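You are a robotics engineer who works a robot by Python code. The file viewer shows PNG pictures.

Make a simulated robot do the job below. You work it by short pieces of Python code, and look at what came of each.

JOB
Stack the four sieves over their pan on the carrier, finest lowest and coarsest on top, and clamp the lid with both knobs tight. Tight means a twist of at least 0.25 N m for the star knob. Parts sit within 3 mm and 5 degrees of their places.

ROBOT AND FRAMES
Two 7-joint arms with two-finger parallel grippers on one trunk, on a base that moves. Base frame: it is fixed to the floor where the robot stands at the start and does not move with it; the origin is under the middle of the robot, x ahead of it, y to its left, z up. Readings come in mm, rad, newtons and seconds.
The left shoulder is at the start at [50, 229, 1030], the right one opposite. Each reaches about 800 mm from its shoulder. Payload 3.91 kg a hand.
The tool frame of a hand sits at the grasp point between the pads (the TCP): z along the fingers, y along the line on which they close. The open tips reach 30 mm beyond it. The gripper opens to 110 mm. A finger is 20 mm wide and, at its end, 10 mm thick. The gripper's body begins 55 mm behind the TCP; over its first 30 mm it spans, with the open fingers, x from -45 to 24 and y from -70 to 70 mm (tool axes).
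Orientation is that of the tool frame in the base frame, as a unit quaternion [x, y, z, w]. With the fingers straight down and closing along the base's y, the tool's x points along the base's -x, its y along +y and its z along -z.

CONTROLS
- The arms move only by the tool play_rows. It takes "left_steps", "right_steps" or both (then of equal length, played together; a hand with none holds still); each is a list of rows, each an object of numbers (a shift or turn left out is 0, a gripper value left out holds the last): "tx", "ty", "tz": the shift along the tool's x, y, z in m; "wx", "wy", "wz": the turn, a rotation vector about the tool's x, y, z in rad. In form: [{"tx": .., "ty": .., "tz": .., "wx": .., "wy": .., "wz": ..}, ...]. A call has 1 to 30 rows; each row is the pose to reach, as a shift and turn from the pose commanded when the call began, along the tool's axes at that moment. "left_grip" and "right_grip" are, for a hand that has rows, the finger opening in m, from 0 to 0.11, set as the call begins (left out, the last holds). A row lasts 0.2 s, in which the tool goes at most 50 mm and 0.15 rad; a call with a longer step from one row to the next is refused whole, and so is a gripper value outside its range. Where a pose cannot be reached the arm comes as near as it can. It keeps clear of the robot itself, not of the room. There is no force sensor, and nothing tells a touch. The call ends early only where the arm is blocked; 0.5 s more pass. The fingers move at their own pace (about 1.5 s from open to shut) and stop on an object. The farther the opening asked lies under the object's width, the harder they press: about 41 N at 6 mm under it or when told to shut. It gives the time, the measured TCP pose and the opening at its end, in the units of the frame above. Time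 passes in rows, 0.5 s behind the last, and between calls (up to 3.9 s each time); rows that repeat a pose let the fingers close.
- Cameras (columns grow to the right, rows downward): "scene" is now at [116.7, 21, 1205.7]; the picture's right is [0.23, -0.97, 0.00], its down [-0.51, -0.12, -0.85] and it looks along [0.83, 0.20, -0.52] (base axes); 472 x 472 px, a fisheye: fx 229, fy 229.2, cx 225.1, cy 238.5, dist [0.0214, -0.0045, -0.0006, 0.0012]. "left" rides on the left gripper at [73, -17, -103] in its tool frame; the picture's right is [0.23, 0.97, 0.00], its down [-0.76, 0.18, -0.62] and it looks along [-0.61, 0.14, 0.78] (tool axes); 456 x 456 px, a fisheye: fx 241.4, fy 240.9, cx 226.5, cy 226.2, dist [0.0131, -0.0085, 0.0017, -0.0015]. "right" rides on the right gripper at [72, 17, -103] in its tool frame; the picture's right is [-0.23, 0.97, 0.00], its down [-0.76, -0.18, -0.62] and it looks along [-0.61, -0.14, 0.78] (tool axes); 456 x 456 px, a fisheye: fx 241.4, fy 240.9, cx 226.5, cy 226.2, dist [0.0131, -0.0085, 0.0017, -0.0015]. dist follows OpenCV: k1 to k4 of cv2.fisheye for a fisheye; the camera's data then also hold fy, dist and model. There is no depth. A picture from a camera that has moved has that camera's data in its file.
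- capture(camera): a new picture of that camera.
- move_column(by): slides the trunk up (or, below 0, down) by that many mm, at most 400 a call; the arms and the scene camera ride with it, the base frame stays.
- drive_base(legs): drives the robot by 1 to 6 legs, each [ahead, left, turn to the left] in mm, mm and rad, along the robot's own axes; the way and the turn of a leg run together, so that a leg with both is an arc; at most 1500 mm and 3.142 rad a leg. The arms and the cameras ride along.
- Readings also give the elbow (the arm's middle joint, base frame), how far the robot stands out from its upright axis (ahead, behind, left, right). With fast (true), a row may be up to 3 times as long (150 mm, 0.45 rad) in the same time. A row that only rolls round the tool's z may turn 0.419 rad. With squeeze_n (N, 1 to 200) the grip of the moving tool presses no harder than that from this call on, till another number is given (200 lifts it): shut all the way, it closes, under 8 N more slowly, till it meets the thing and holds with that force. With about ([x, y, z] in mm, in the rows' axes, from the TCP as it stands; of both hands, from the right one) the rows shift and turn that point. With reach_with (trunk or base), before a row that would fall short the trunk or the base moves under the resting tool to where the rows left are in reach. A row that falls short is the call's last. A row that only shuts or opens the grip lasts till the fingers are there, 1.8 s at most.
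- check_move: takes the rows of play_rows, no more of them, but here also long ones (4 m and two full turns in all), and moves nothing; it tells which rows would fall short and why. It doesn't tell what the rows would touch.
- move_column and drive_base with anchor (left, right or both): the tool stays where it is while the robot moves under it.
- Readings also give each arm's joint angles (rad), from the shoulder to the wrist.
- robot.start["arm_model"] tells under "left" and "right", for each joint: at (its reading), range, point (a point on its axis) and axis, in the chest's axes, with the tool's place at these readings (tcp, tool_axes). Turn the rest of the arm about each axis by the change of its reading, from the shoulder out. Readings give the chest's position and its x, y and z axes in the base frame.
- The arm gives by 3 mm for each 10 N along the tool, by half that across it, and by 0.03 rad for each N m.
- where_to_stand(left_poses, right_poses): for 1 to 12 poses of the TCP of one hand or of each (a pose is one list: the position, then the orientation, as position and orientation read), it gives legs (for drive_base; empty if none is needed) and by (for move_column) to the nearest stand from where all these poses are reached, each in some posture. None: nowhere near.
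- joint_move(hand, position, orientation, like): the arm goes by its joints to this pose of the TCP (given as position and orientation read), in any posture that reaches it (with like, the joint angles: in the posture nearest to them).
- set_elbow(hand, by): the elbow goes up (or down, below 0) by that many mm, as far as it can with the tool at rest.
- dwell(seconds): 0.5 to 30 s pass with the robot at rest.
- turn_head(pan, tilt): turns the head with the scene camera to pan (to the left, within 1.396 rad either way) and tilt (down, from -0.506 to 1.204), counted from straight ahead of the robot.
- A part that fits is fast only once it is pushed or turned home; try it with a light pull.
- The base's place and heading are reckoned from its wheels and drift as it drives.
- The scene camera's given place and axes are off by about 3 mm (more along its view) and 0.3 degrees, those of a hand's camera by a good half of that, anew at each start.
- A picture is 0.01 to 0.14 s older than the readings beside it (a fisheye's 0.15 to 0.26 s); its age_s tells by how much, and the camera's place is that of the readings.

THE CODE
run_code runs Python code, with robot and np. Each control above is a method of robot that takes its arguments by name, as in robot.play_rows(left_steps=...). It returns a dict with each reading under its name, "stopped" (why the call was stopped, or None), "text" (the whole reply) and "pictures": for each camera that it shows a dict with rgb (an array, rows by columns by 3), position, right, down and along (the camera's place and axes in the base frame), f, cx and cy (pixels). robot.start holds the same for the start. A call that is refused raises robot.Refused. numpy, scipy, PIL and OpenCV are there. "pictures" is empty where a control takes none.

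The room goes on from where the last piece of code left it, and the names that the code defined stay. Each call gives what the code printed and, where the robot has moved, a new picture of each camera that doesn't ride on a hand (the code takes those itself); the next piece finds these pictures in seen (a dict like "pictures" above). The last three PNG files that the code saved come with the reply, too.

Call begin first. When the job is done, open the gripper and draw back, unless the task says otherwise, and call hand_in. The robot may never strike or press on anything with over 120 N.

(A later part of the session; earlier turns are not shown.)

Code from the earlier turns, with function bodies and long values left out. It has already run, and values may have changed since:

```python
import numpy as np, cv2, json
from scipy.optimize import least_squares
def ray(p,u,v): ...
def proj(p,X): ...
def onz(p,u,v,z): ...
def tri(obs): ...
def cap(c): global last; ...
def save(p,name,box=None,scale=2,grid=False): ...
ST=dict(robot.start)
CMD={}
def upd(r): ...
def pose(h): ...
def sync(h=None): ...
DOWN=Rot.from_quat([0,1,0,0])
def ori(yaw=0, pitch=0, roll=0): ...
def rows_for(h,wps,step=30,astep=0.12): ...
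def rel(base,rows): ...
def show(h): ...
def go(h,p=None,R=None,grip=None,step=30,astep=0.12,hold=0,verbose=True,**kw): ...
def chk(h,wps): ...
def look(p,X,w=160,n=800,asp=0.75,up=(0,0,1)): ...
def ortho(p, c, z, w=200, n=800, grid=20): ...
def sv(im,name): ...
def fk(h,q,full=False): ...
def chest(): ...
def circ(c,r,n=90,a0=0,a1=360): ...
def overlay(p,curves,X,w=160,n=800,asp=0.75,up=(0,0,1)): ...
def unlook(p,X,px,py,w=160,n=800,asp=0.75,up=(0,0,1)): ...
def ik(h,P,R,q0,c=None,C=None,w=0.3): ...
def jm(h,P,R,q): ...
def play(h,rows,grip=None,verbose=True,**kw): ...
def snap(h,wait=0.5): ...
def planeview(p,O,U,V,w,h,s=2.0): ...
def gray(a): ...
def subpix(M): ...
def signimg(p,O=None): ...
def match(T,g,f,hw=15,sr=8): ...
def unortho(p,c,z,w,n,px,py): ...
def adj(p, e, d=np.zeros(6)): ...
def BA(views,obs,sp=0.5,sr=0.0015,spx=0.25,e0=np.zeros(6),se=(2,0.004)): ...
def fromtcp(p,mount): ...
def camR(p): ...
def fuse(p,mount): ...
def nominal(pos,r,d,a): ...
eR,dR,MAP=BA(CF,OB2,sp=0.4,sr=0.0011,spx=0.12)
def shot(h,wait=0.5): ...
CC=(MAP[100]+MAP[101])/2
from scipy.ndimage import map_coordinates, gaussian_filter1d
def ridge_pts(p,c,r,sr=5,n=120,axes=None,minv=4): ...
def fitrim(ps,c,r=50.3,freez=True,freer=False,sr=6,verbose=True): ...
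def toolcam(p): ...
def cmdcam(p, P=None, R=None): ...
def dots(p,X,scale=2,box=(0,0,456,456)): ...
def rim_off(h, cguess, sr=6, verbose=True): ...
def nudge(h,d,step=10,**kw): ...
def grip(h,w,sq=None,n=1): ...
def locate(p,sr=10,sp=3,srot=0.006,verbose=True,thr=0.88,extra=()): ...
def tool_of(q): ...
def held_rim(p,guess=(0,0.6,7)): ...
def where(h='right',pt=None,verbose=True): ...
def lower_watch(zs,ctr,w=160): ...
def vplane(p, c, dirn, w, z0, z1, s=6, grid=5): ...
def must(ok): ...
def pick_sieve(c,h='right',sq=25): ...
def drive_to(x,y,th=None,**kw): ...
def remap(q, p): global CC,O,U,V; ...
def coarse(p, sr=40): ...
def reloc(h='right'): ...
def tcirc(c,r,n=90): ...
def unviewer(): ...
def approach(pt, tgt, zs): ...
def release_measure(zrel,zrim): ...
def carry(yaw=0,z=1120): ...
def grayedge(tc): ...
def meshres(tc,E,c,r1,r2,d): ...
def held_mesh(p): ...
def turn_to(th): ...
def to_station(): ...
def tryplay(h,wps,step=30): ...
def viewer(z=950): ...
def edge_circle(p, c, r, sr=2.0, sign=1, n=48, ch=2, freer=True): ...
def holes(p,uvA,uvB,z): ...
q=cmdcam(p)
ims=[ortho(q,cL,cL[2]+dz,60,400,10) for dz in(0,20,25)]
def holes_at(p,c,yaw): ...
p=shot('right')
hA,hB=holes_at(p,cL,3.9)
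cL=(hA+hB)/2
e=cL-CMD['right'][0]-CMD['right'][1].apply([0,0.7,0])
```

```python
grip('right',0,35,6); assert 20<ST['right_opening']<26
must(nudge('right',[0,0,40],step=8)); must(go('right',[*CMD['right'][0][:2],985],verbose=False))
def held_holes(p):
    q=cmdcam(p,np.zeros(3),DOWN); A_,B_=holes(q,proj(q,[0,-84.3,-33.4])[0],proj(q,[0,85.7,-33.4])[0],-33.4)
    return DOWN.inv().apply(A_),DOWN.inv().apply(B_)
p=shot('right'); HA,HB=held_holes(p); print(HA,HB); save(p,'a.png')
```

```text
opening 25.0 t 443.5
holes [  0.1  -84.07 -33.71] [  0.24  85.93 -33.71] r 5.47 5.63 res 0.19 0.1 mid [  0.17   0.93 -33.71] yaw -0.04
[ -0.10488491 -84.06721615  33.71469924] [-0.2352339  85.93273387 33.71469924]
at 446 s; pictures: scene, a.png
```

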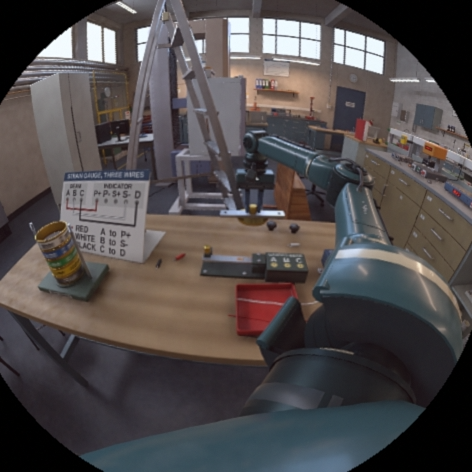

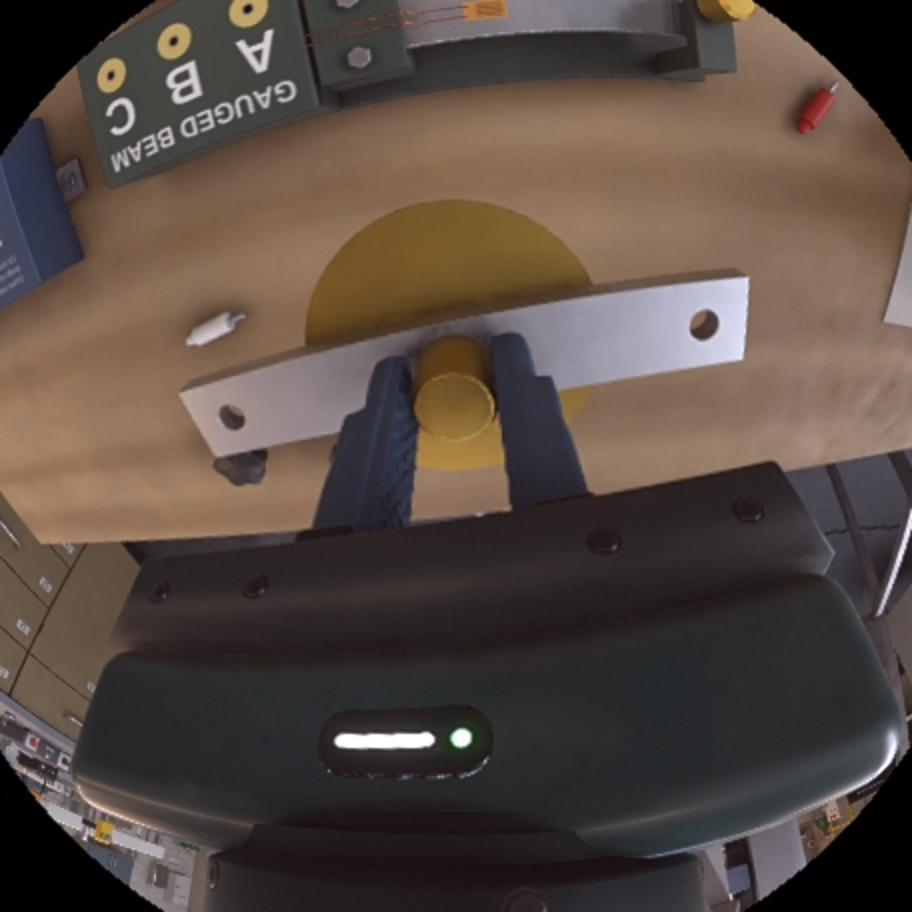

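```python
tryplay('right',[([980,170,1000],ori(15)),([860,270,1050],ori(45)),([700,290,1125],ori(57))])
def to_station(yaw=60,z=1125,y=640,x=250):
    turn_to(0.0); drive_to(x,y,0.0); upd(robot.turn_head(pan=0.05,tilt=0.55))
    must(go('right',[CC[0]-30,CC[1]-20,z],ori(yaw,0)))
    return reloc()
p=to_station(1.0,1130); HA,HB=held_holes(p); X,q=where(pt=(HA+HB)/2); save(q,'a.png')
```

```text
right pos [ 698.8  289.9 1126.2] err [-1.2 -0.1  1.2] roterr [ 0.     0.    -0.002] open 25.0 q [2.119, 0.946, -1.613, 1.833, 1.997, -1.869, 0.937] elb [783.4, 19.3, 1220.4] chest [271.1, 94.0, 1118.0] t 449.9
base [270.6, 92.6, 0.067] 2.8
base [250.2, 658.0, 0.005] took 6.0 []
right pos [ 742.6  657.9 1129.5] err [ 0.4 -0.1 -0.5] roterr [ 0.002 -0.006 -0.003] open 25.0 q [2.018, 0.113, -1.604, 1.129, 1.963, -1.772, 1.031] elb [583.2, 415.8, 1252.9] chest [251.4, 655.6, 1119.4] t 462.5
coarse (np.float32(0.28136352), np.int64(-34), np.int64(38))
locate: only 0
Traceback (most recent call last):
  File "code67", line 6, in to_station
    return reloc()
  File "code37", line 31, in reloc
    p=shot(h); q=locate(coarse(p),sp=20,srot=0.02); remap(q,p); return p
                                                    ~~~~~^^^^^
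  File "code37", line 13, in remap
    Rr=camR(p)*camR(q).inv(); yaw=Rr.as_rotvec()[2]; Rz=Rot.from_rotvec([0,0,yaw])
               ~~~~^^^
  File "code23", line 34, in camR
    def camR(p): return Rot.from_matrix(np.stack([p['right'],p['down'],p['along']],1))
                                                  ~^^^^^^^^^
TypeError: 'NoneType' object is not subscriptable
at 463 s; pictures: scene
```

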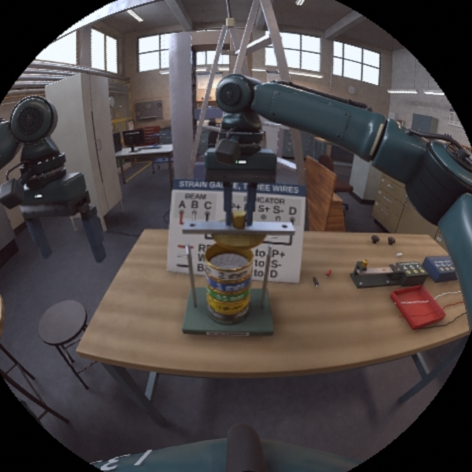

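```python
p=shot('right'); save(p,'a.png'); q=locate(p,sr=12,sp=20,srot=0.02)
HA,HB=held_holes(p)
```

```text
locate n 6 rms 0.12 d [ 9.51 -1.86 -0.68] [ 6.8 12.4  4.3]
holes [  0.28 -84.11 -33.63] [  0.17  85.89 -33.63] r 5.28 5.62 res 0.2 0.1 mid [  0.22   0.89 -33.63] yaw 0.04
at 463 s; pictures: scene, a.png
```

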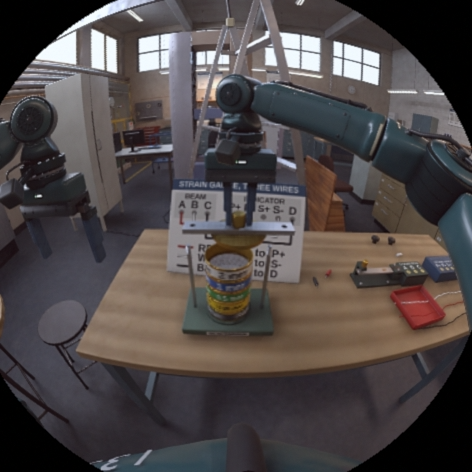

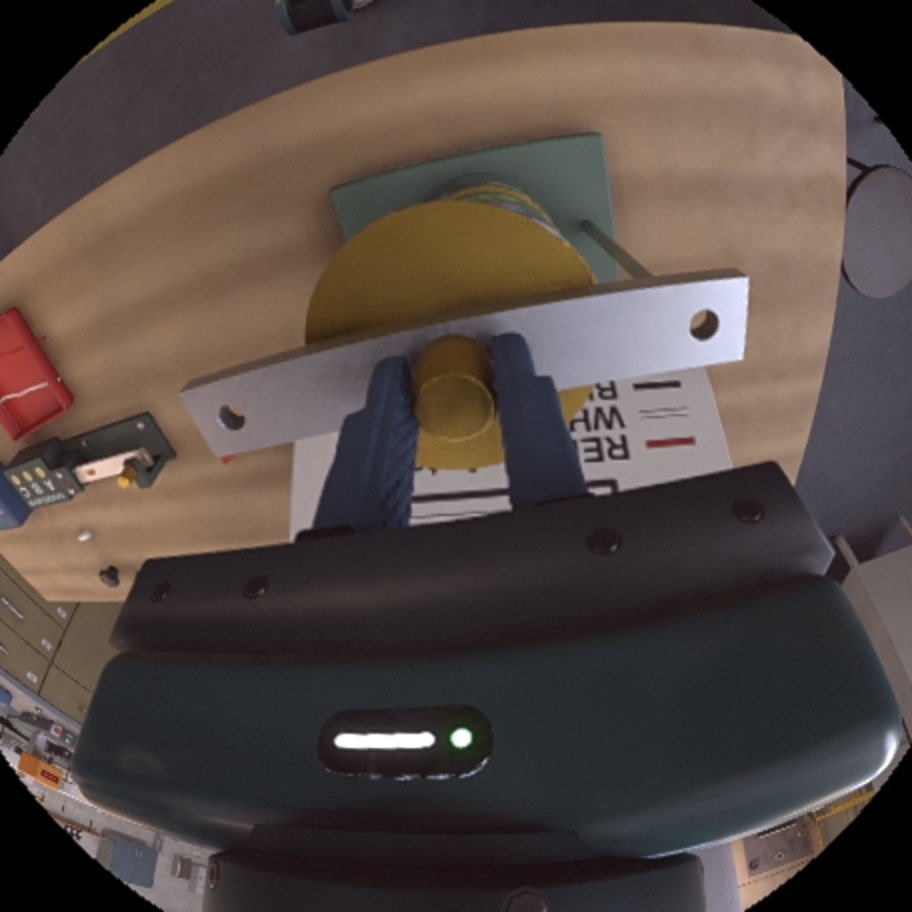

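```python
must(go('right',None,ori(60))); p=reloc()
v=MAP[101]-MAP[100]; CY=np.degrees(np.arctan2(-v[0],v[1])); print('carrier yaw',CY)
must(go('right',[CC[0]+25,CC[1],1130],ori(CY),verbose=False))
must(go('right',[CC[0]+25,CC[1],1100],step=10))
p=shot('right'); q=cmdcam(p); HA,HB=held_holes(p); q2=locate(p)
sv(np.hstack([ortho(q,MAP[j],1035.1,30,450,5) for j in(101,100)]),'b.png'); save(p,'a.png'); print(MAP[101],MAP[100])
```

```text
right pos [ 743.7  656.6 1131.4] err [ 1.5 -1.4  1.4] roterr [-0.003 -0.002  0.006] open 25.0 q [1.965, 0.113, -1.508, 1.127, 1.89, -1.827, 0.03] elb [587.2, 415.4, 1240.9] chest [251.5, 655.6, 1118.9] t 465.8
coarse (np.float32(0.6220595), np.int64(-4), np.int64(2))
locate n 13 rms 0.03 d [ 4.42  0.89 -0.25] [-0.7 -2.1 -3.8]
remap shift [-1.1 -2.5  0. ] yaw 0.0038 CC [ 771.1  675.5 1035.1]
carrier yaw 1.2037879818039672
right pos [ 796.3  674.4 1099.9] err [ 0.2 -1.1 -0.1] roterr [ 0.002 -0.002  0.001] open 25.0 q [1.927, -0.051, -1.627, 0.792, 1.876, -1.766, 0.846] elb [591.8, 464.3, 1223.6] chest [251.7, 655.6, 1119.8] t 469.6
holes [  0.17 -84.05 -33.69] [  0.21  85.95 -33.69] r 5.42 5.65 res 0.18 0.1 mid [  0.19   0.95 -33.69] yaw -0.01
locate n 4 rms 0.16 d [ 1.44 -0.3  -0.96] [-0.5  0.1 -1.2]
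[ 769.27891367  760.77031076 1035.08856719] [ 772.86118429  590.29279342 1035.19066019]
at 470 s; pictures: scene, b.png, a.png
```

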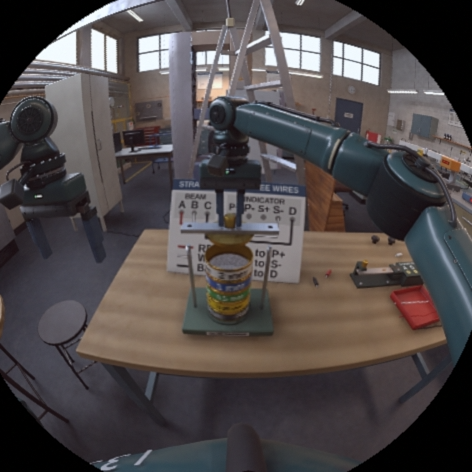

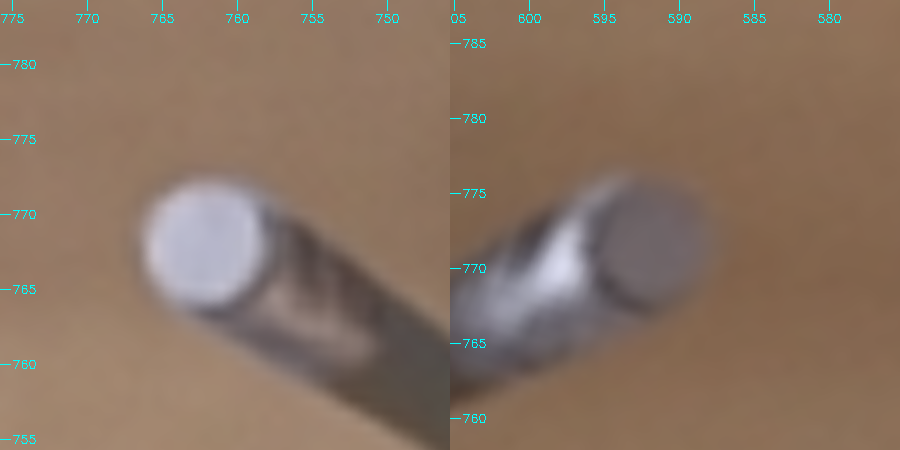

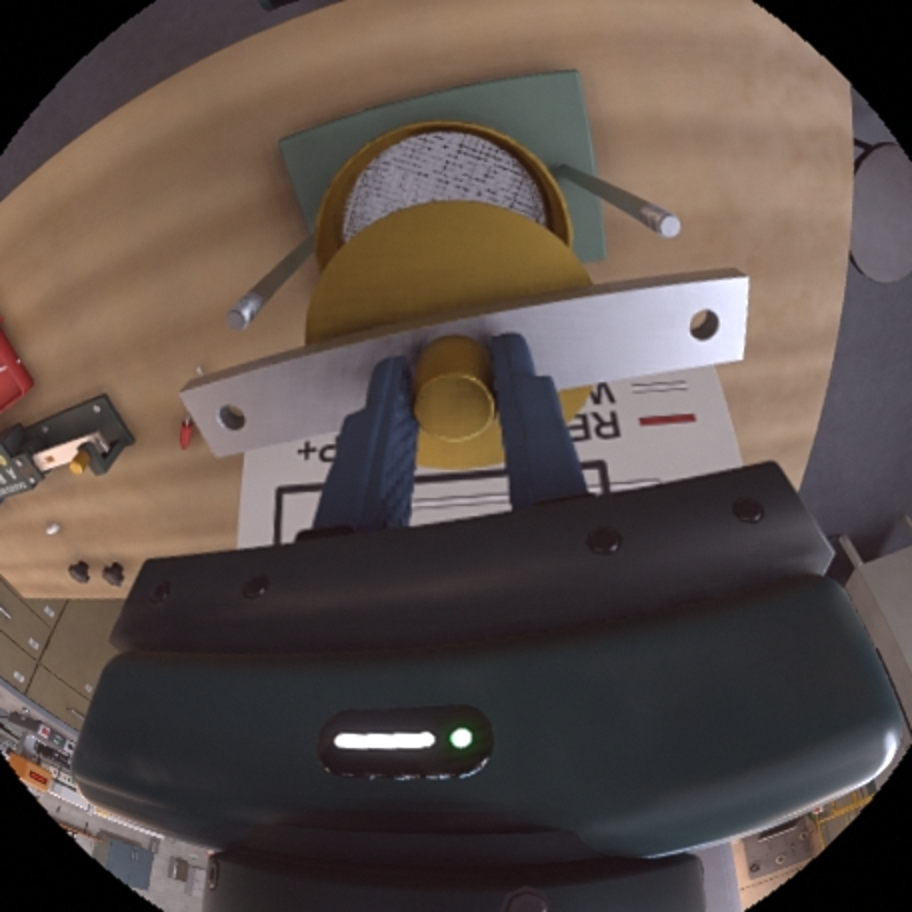

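```python
REF=q; RL_=np.array([768.0,762.3,1035.1]);RR_=np.array([771.6,591.9,1035.1]); MID=(RL_+RR_)/2
def shift(ref,cur,c,z,w=40,sr=4,s=5):
    a=gray(ortho(ref,c,z,w,int(w*s),0)); b=gray(ortho(cur,c,z,w+2*sr,int((w+2*sr)*s),0))
    a=cv2.GaussianBlur(a,(0,0),2);b=cv2.GaussianBlur(b,(0,0),2)
    sc,u,v=subpix(cv2.matchTemplate(b,a,cv2.TM_CCOEFF_NORMED)); return np.array([-(v-sr*s)/s,-(u-sr*s)/s]).round(2),round(float(sc),2)
viewer(1050)
tgt=MID-ori(CY).apply((HA+HB)/2)
must(go('right',[CC[0]+20,CC[1],1115],step=10,verbose=False)); must(go('right',[tgt[0],tgt[1],1115],step=10,verbose=False)); must(go('right',[tgt[0],tgt[1],1098],step=6))
p=shot('right'); q=cmdcam(p)
FL=MID+ori(CY).apply([75,110,0]); FR=MID+ori(CY).apply([75,-110,0])
print('corners',shift(REF,q,FL,844.5),shift(REF,q,FR,844.5))
sv(np.vstack([ortho(x,MID+[-40,0,0],1016,200,1000,10)[330:650] for x in(REF,q)]),'a.png')
l=shot('left',0); lq=locate(l) or l
sv(look(lq,[MID[0],MID[1]+30,1040],220,1100,0.5),'b.png')
```

```text
left pos [ 666.5  810.  1049.9] err [ 0.4 -0.5 -0.1] roterr [-0.002 -0.002  0.   ] open 110.1 q [1.703, 1.332, -1.609, 2.419, 1.208, -0.627, 0.527] elb [393.7, 1182.8, 1130.8] chest [252.3, 655.7, 1120.6] t 473.1
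right pos [ 772.1  676.5 1098.4] err [2.5 0.4 0.4] roterr [ 0.002 -0.004  0.001] open 25.0 q [1.95, 0.021, -1.628, 0.979, 1.913, -1.737, 0.96] elb [589.8, 442.2, 1229.3] chest [251.0, 656.3, 1118.3] t 475.9
corners (array([-1.63, -0.2 ], dtype=float32), 0.99) (array([-2.13,  1.01], dtype=float32), 0.97)
locate n 14 rms 0.18 d [ 0.62 -0.77  0.59] [-2.9 -0.7  7.7]
at 476 s; pictures: scene, a.png, b.png
```

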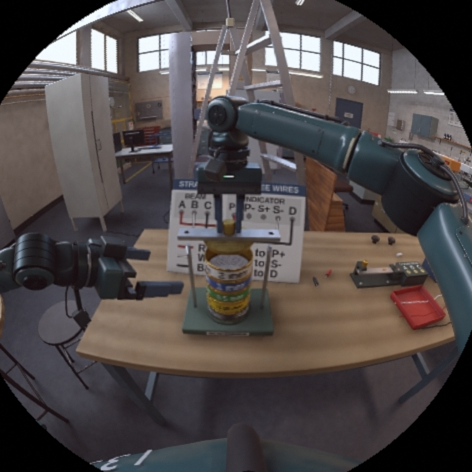

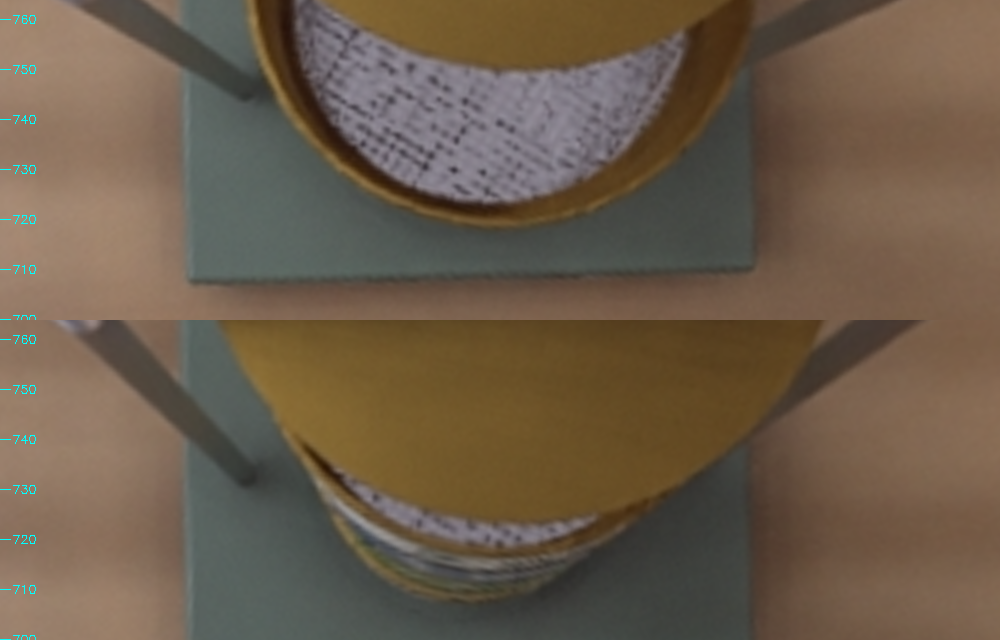

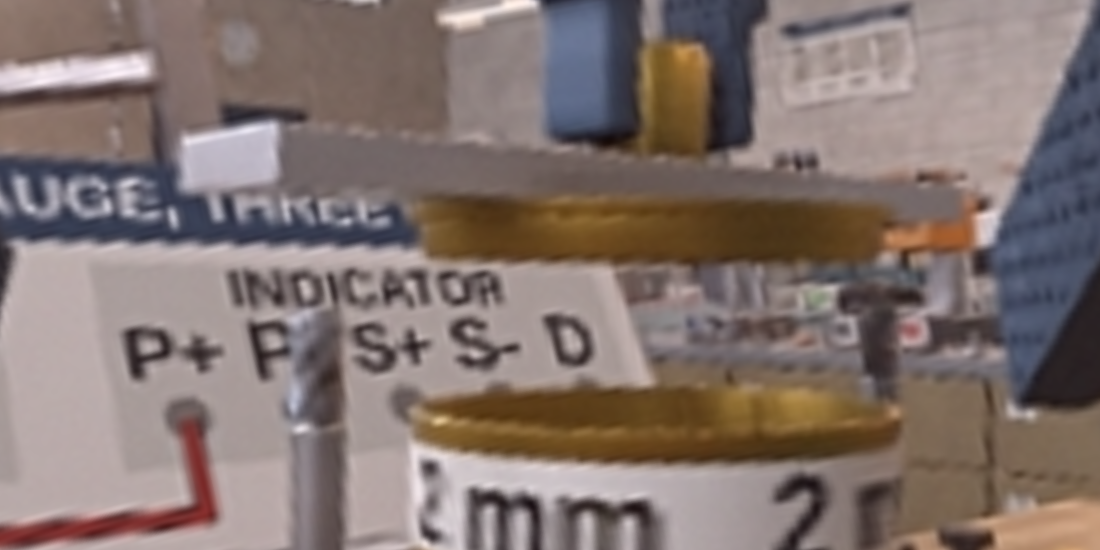

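```python
def lidcheck():
    p=shot('right'); q=cmdcam(p)
    a,b=shift(REF,q,FL,844.5,sr=6),shift(REF,q,FR,844.5,sr=6); sh=(a[0]+b[0])/2
    m=CMD['right'][0]+CMD['right'][1].apply((HA+HB)/2); e=m[:2]-(MID[:2]+sh)
    print('corners',a,b,'holes minus rods',e.round(2),'tcp err',(pose('right')[0]-CMD['right'][0]).round(1)); return e,q
must(go('right',[CMD['right'][0][0]-1.8,CMD['right'][0][1]+0.2,1090],step=4,verbose=False)); e,q=lidcheck()
must(go('right',[*(CMD['right'][0][:2]-0.8*e),1081],step=4,verbose=False)); e,q=lidcheck()
l=shot('left',0); lq=locate(l) or l
c=CMD['right'][0]
sv(look(lq,[MID[0],MID[1]+30,1035],220,1100,0.5),'b.png')
sv(np.hstack([dots(q,circ(X_,4),8,tuple(int(v) for v in np.r_[proj(q,X_)[0]-30,proj(q,X_)[0]+30])) [:470,:470] for X_ in(RR_,RL_)]),'a.png')
```

```text
corners (array([-1.14,  0.91], dtype=float32), 0.99) (array([-1.46,  1.95], dtype=float32), 0.97) holes minus rods [-0.5  -1.23] tcp err [ 1.5 -0.4  0.7]
corners (array([-0.4 ,  0.27], dtype=float32), 0.99) (array([-0.85,  1.  ], dtype=float32), 0.97) holes minus rods [-0.77  0.55] tcp err [ 1.2  0.1 -1.1]
locate n 14 rms 0.18 d [ 0.62 -0.76  0.63] [-2.9 -0.6  7.6]
at 479 s; pictures: scene, b.png, a.png
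```

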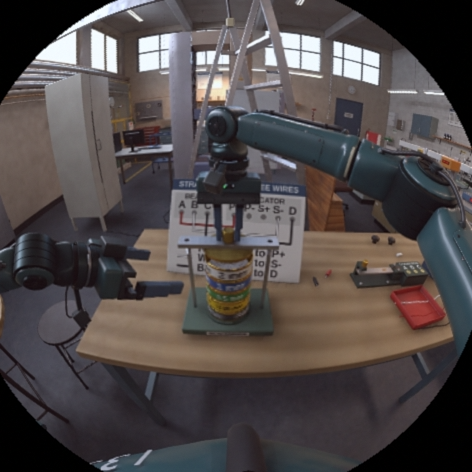

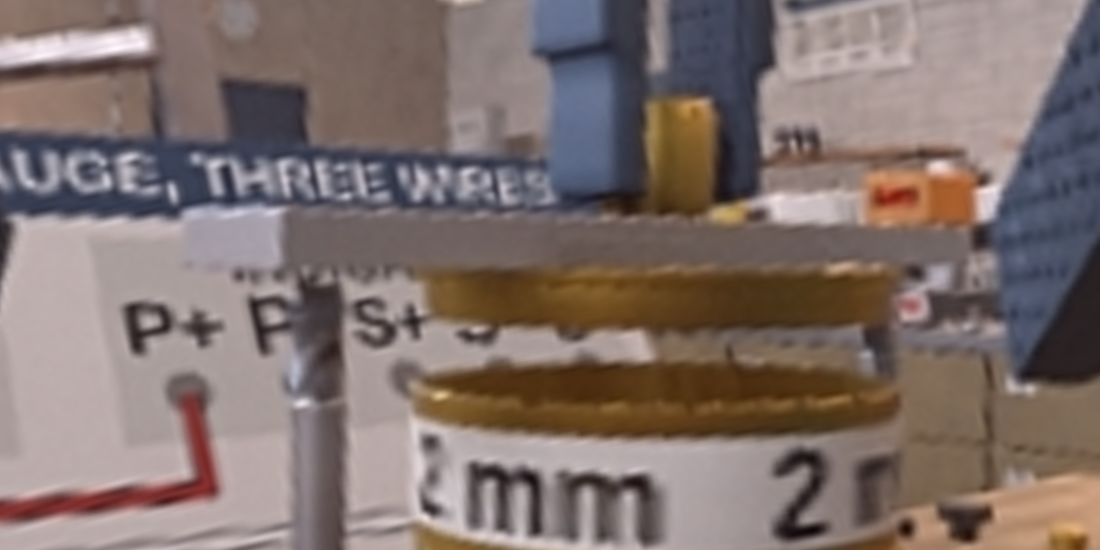

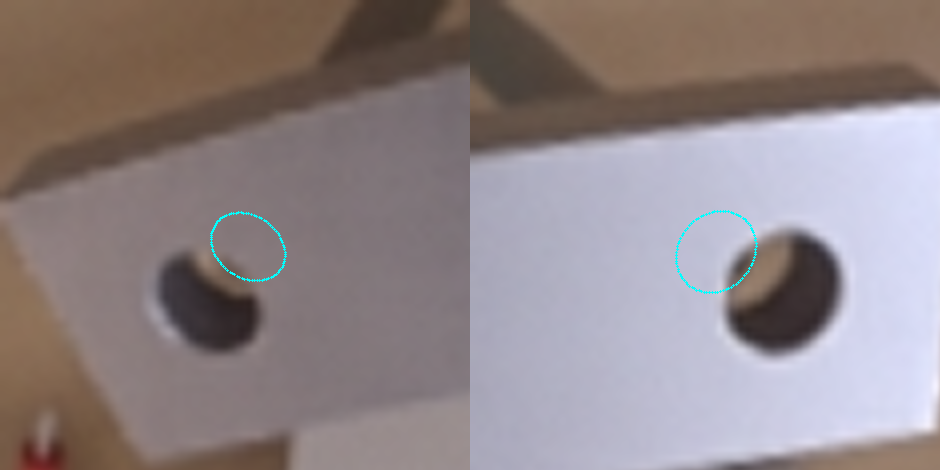

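```python
def lidstep(z,dxy=(0,0)):
    must(go('right',[CMD['right'][0][0]+dxy[0],CMD['right'][0][1]+dxy[1],z],step=2.5,verbose=False))
    e,q=lidcheck(); held_holes(q); l=shot('left',0); a=dict(lq); a['rgb']=l['rgb']; t=toolcam(q)
    im=[cv2.resize(dots(t,np.array([[0,0,-50.]]),6,tuple(int(v) for v in np.r_[proj(t,H_)[0]-22,proj(t,H_)[0]+22])),(280,280)) for H_ in(HA,HB)]
    return np.hstack([look(a,[MID[0],MID[1]+30,1030],220,800,0.35)]+im)
ims=[lidstep(1076,(0.5,-0.3)),lidstep(1072)]
sv(np.vstack(ims),'a.png')
```

```text
corners (array([-0.82,  0.37], dtype=float32), 0.99) (array([-1.15,  1.62], dtype=float32), 0.97) holes minus rods [ 0.09 -0.11] tcp err [ 1.  -1.   1.7]
holes [  0.13 -84.07 -33.64] [  0.17  85.93 -33.64] r 5.34 5.61 res 0.19 0.1 mid [  0.15   0.93 -33.64] yaw -0.01
corners (array([-0.56, -0.  ], dtype=float32), 0.99) (array([-1.03,  1.16], dtype=float32), 0.97) holes minus rods [-0.11  0.3 ] tcp err [2.1 0.2 0. ]
holes [  0.18 -84.   -33.81] [  0.35  86.   -33.81] r 5.41 5.63 res 0.1 0.1 mid [  0.27   1.   -33.81] yaw -0.05
at 482 s; pictures: scene, a.png
```

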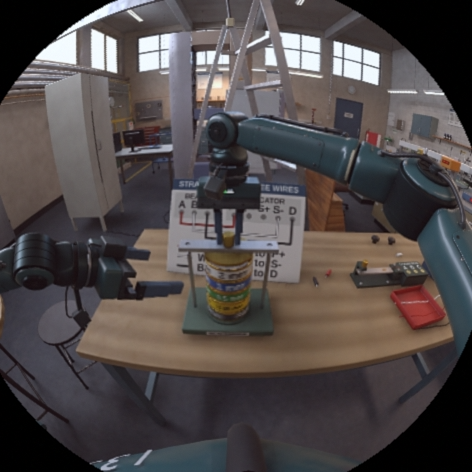

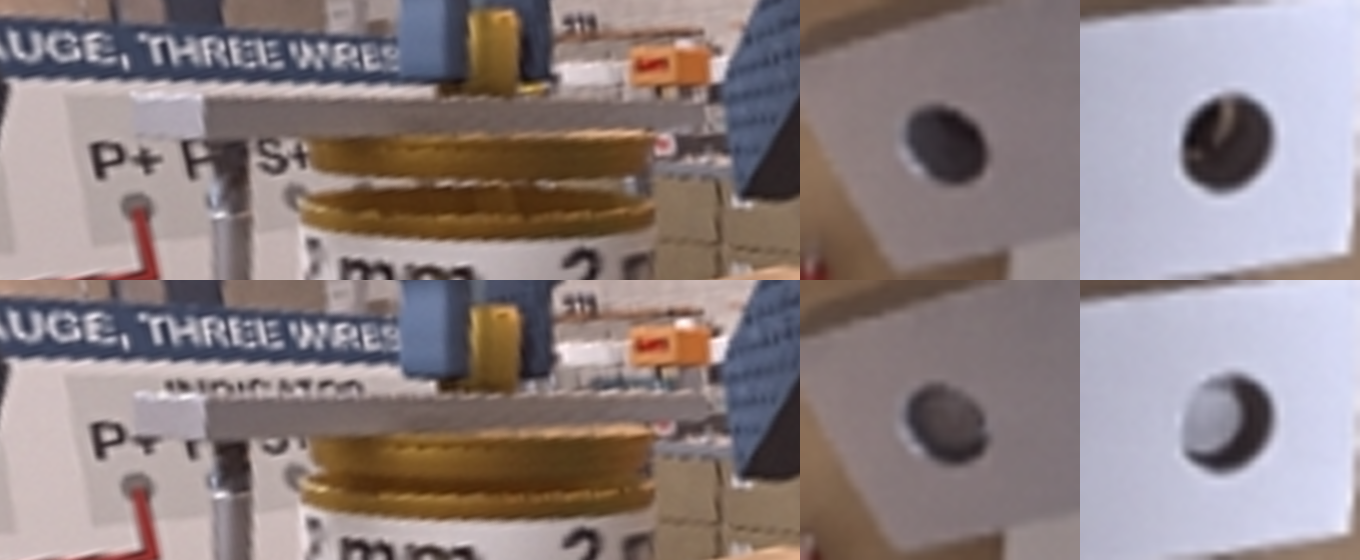

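```python
ims=[lidstep(z) for z in(1066,1062,1059.5,1058)]
sv(np.vstack(ims),'a.png')
```

```text
corners (array([-0.37,  0.26], dtype=float32), 0.99) (array([-0.74,  0.87], dtype=float32), 0.98) holes minus rods [-0.34  0.32] tcp err [0.4 0.5 1. ]
holes [ -0.52 -83.99 -33.69] [  0.48  86.01 -33.69] r 5.17 5.85 res 0.12 0.2 mid [-2.000e-02  1.010e+00 -3.369e+01] yaw -0.33
corners (array([-0.44,  0.76], dtype=float32), 0.99) (array([-0.84,  0.93], dtype=float32), 0.98) holes minus rods [-0.26  0.04] tcp err [ 1.4 -2.3 -1. ]
holes [  0.41 -83.91 -34.  ] [  0.55  86.09 -34.  ] r 5.9 5.85 res 0.12 0.12 mid [  0.48   1.09 -34.  ] yaw -0.05
corners (array([-0.22, -0.05], dtype=float32), 0.99) (array([-0.56,  1.21], dtype=float32), 0.98) holes minus rods [-0.51  0.3 ] tcp err [1.6 0.3 0.7]
holes [  0.39 -84.05 -33.78] [  0.43  85.95 -33.78] r 5.87 5.83 res 0.1 0.14 mid [  0.41   0.95 -33.78] yaw -0.01
corners (array([-0.97, -0.26], dtype=float32), 0.99) (array([-1.22,  1.6 ], dtype=float32), 0.97) holes minus rods [0.2  0.21] tcp err [1.6 0.2 1.9]
holes [  0.22 -84.16 -33.61] [ 2.000e-02  8.584e+01 -3.361e+01] r 6.14 5.71 res 0.13 0.13 mid [  0.12   0.84 -33.61] yaw 0.07
at 487 s; pictures: scene, a.png
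```

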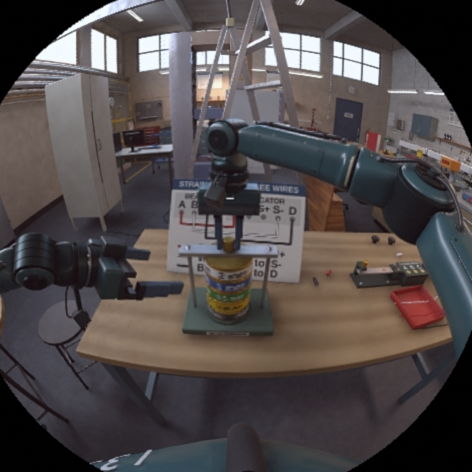

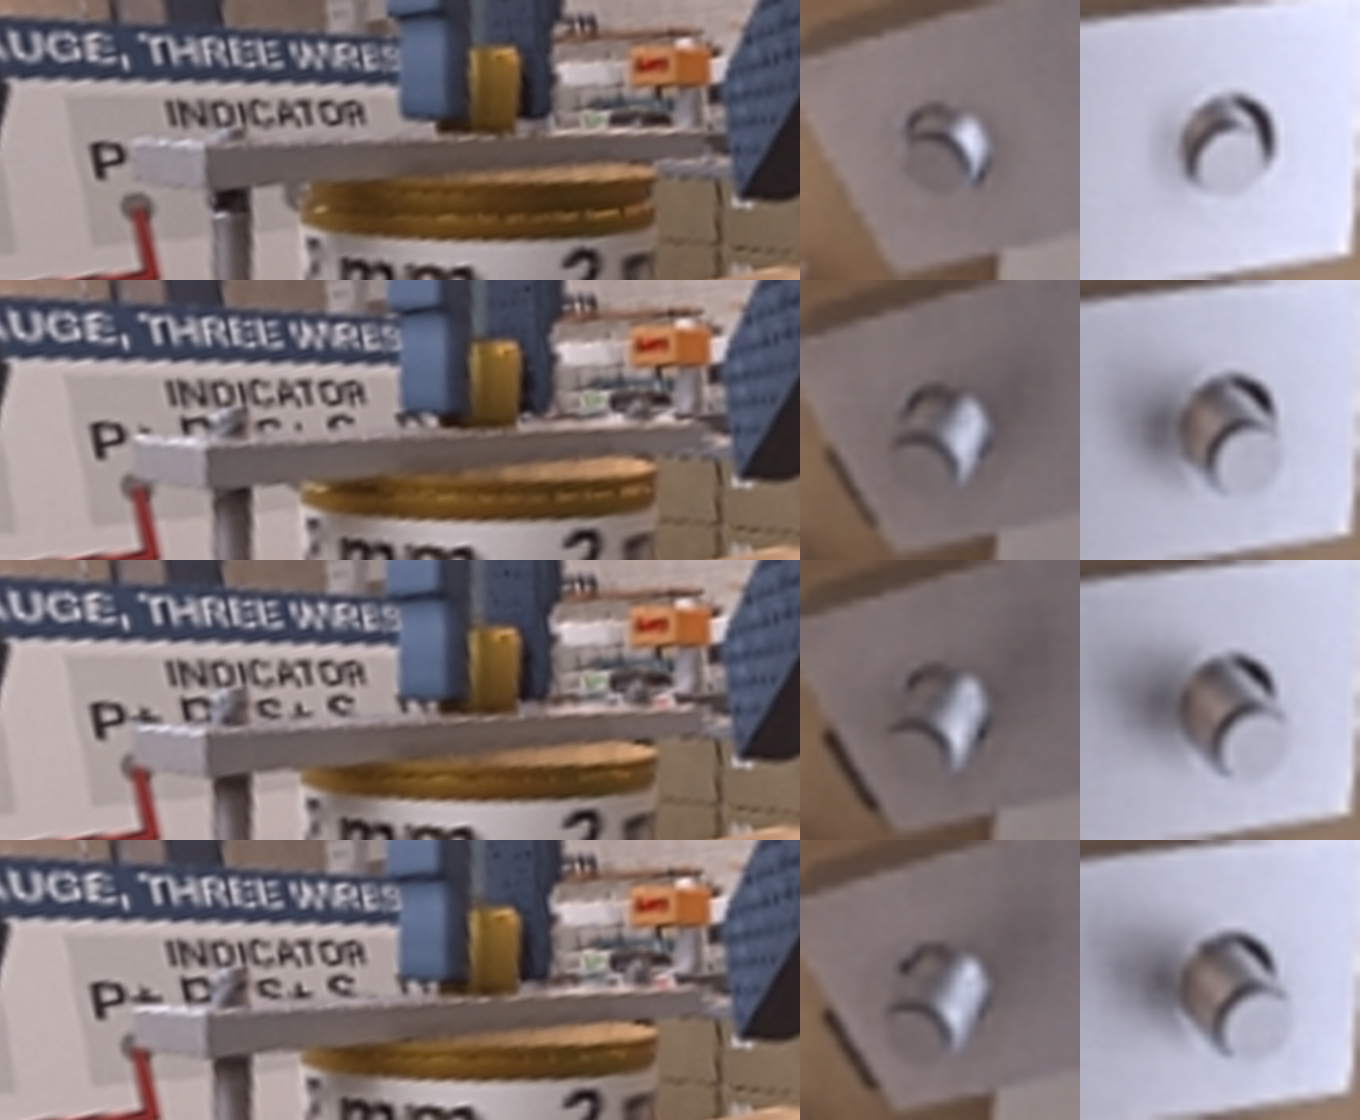

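```python
must(go('right',[*CMD['right'][0][:2],1059.3],step=2,verbose=False))
grip('right',50,None,4)
must(nudge('right',[0,0,30],step=8)); must(go('right',[*CMD['right'][0][:2],1115],grip=110,verbose=False,hold=4))
p=shot('right'); q=locate(p) or p; save(p,'a.png'); LIDV=q
l=shot('left',0); lq=locate(l) or l
sv(look(lq,[MID[0],MID[1]+10,965],260,1000,1),'b.png')
sv(np.hstack([ortho(q,MAP[j],1035.1,40,450,5) for j in(101,100)]),'c.png')
```

```text
opening 50.1 t 488.6
locate n 19 rms 0.12 d [ 0.62 -0.61 -0.28] [ 0.4 -0.  -0.8]
locate n 14 rms 0.2 d [ 0.16 -0.07 -0.3 ] [-4.3 -2.6  5.6]
at 491 s; pictures: scene, a.png, b.png, c.png
```

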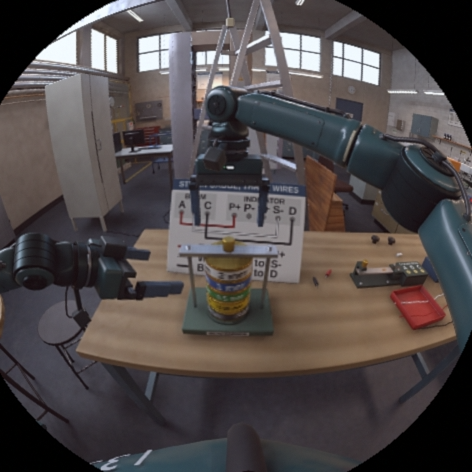

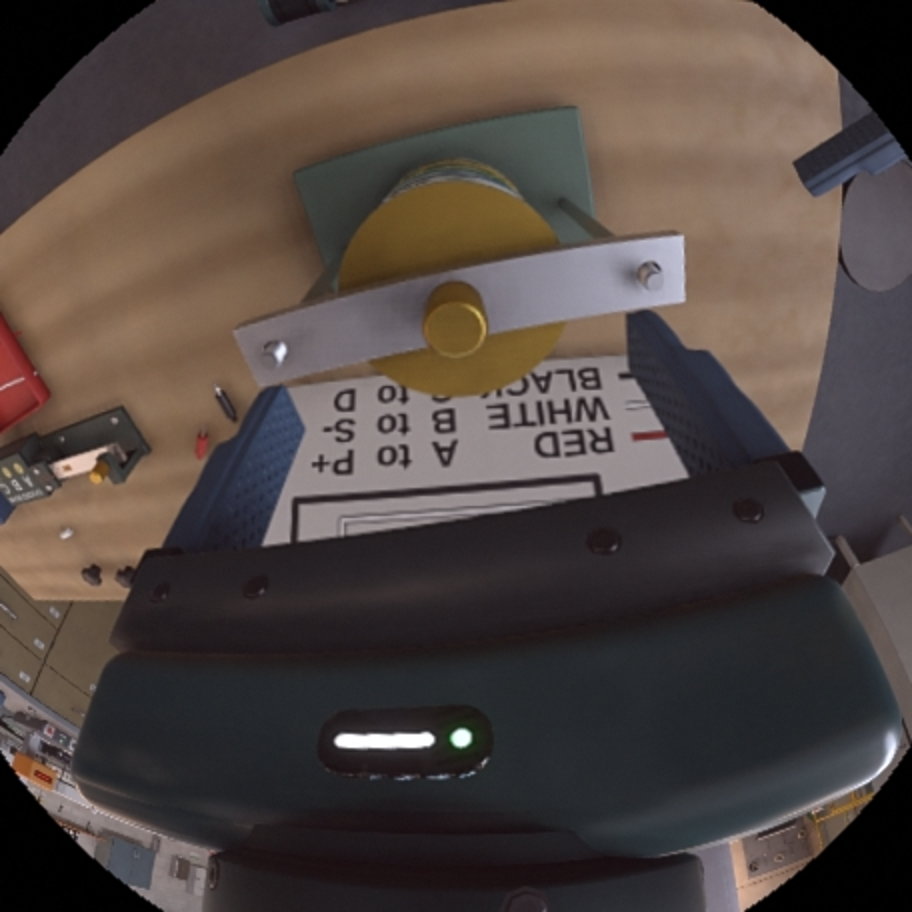

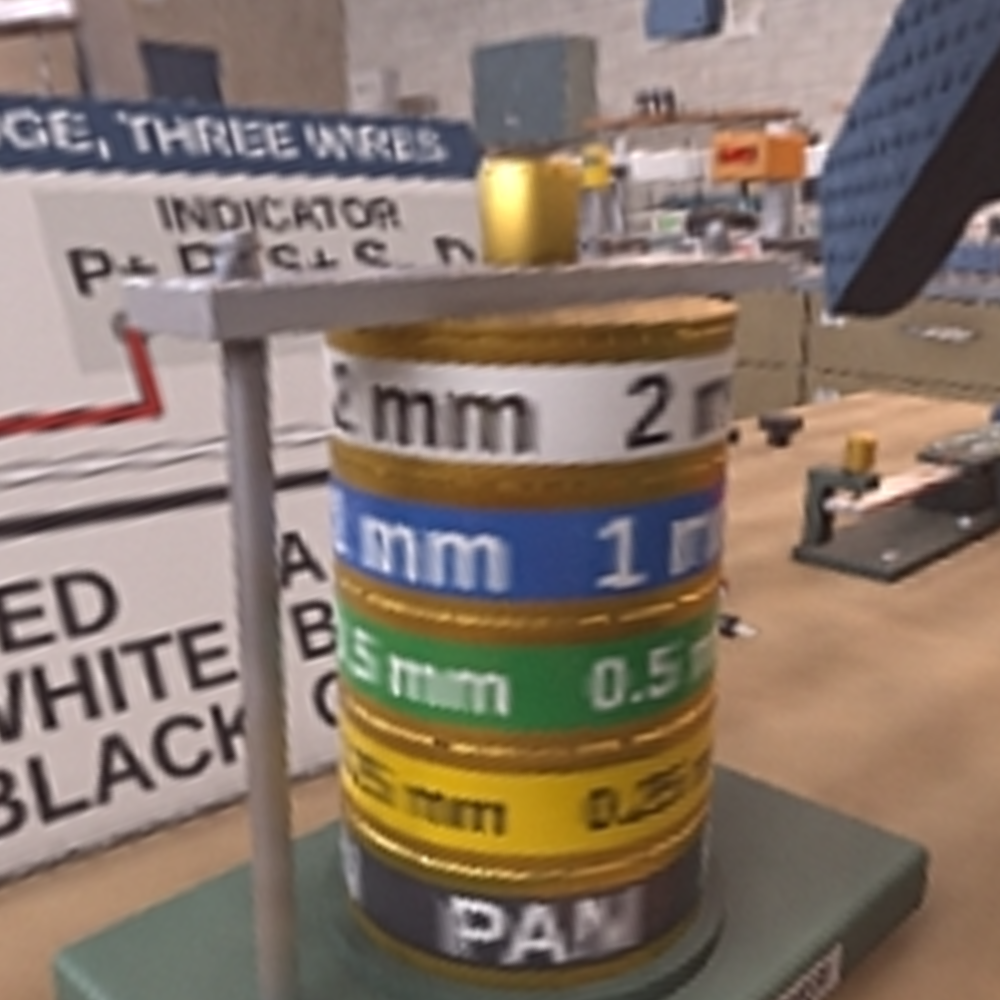

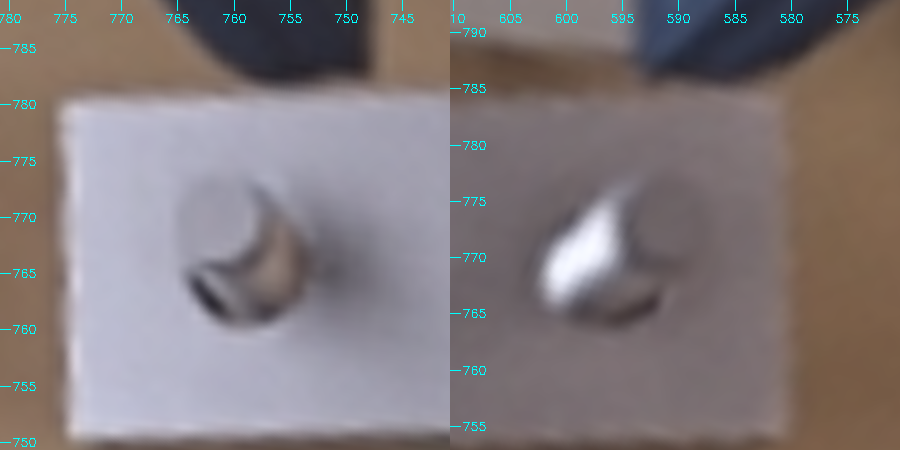

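```python
unviewer(); carry(20,1115)
drive_to(250,10); turn_to(np.radians(66)); drive_to(300,10)
upd(robot.turn_head(pan=-0.9,tilt=0.6)); P=CMD['right'][0]; print(P)
tryplay('right',[([890,240,1030],ori(70)),([1010,110,990],ori(50)),([1070,-10,960],ori(20))])
p=shot('right'); save(p,'a.png',grid=20); KV1=p
```

```text
left pos [ 625.6  913.3 1130.5] err [-0.5 -2.2  0.5] roterr [-0.002  0.    -0.002] open 110.1 q [2.154, 1.009, -1.611, 1.918, 2.03, -1.883, 0.972] elb [456.3, 1136.9, 1217.4] chest [250.7, 655.3, 1120.1] t 494.4
right pos [ 650.7  419.5 1115.1] err [-0.7 -0.5  0.1] roterr [-0.001 -0.006 -0.002] open 109.9 q [2.033, 0.942, -1.534, 1.874, 1.963, -1.866, 0.646] elb [481.9, 187.3, 1206.0] chest [250.8, 655.4, 1120.1] t 497.2
base [253.5, 17.1, 0.017] took 5.7 []
base [254.4, 20.4, 1.155] 3.2
base [302.4, 7.8, 1.158] took 1.3 []
[ 681.4  278.2 1115.8]
right pos [1069.6  -10.8  959.8] err [-0.4 -0.8 -0.2] roterr [ 0.001 -0.006 -0.001] open 109.9 q [1.723, 1.658, -1.593, 1.129, 1.503, -1.676, 0.278] elb [815.5, -167.7, 1119.3] chest [302.6, 8.4, 1120.1] t 513.5
at 514 s; pictures: scene, a.png
```

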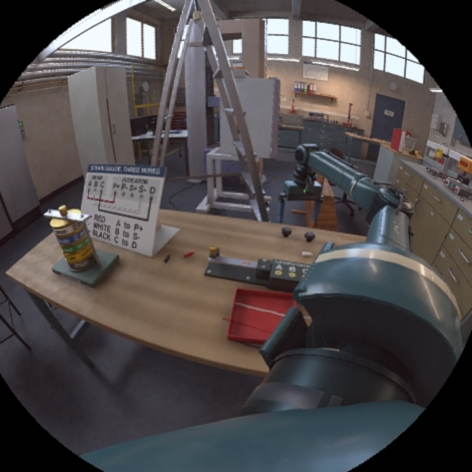

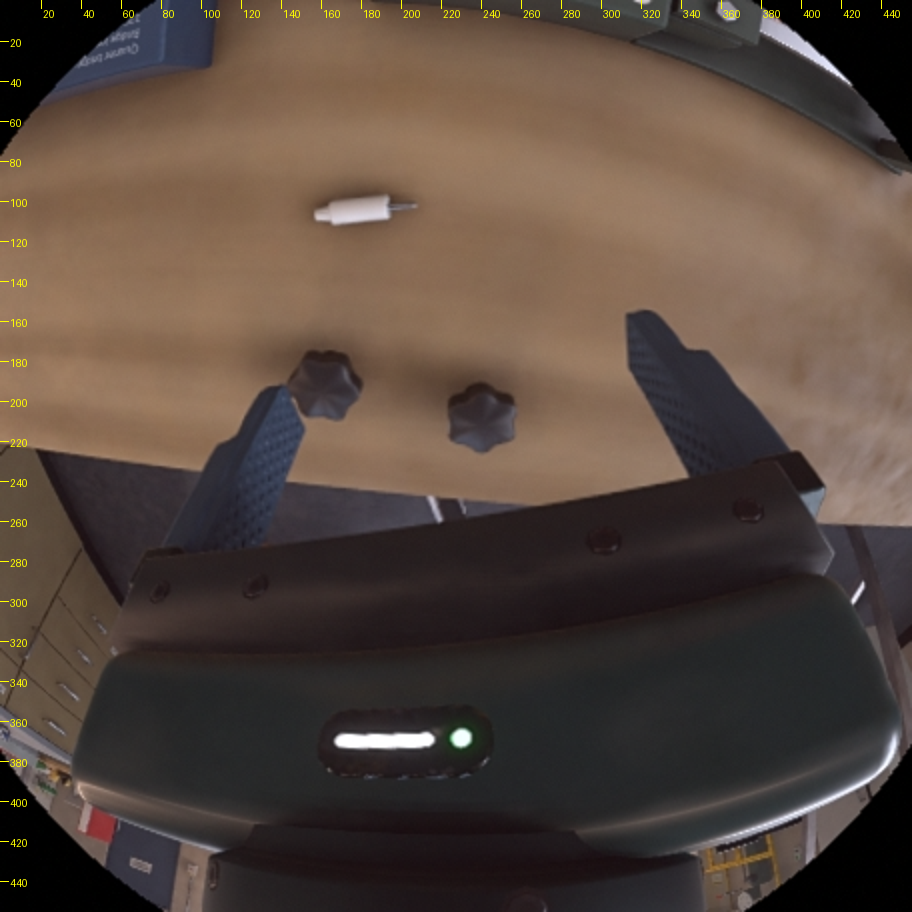

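```python
print(onz(KV1,162.5,192,846),onz(KV1,240.5,209.5,846))
tryplay('right',[([1110,-40,905],ori(10,35))])
KV2=shot('right'); 
tryplay('right',[([1100,-50,935],ori(10,5))])
KV3=shot('right')
kR=onz(KV1,162.5,192,846); kL=onz(KV1,240.5,209.5,846)
sv(np.vstack([np.hstack([ortho(p,k,846,70,420,10) for p in(KV1,KV2,KV3)]) for k in(kR,kL)]),'a.png')
d=kR-KV2['position']; sv(vplane(KV2,kR,[d[1],-d[0]],80,805,865,10),'b.png'); print(KV2['position'])
```

```text
[1131.34652549  -71.09141994  846.        ] [1143.96810801   14.97121258  846.        ]
right pos [1111.1  -40.9  905.7] err [ 1.1 -0.9  0.7] roterr [ 0.001 -0.001  0.   ] open 109.9 q [1.651, 1.934, -1.801, 1.494, 1.162, -0.909, 0.712] elb [769.3, -240.3, 1109.5] chest [302.6, 8.4, 1120.1] t 515.6
right pos [1100.7  -51.9  937.5] err [ 0.7 -1.9  2.5] roterr [-0.    -0.001 -0.004] open 109.9 q [1.648, 1.686, -1.611, 1.023, 1.515, -1.515, 0.314] elb [812.4, -178.5, 1117.9] chest [302.5, 8.3, 1120.1] t 517.5
[989.54308565 -45.25736963 949.35117629]
at 518 s; pictures: scene, a.png, b.png
```

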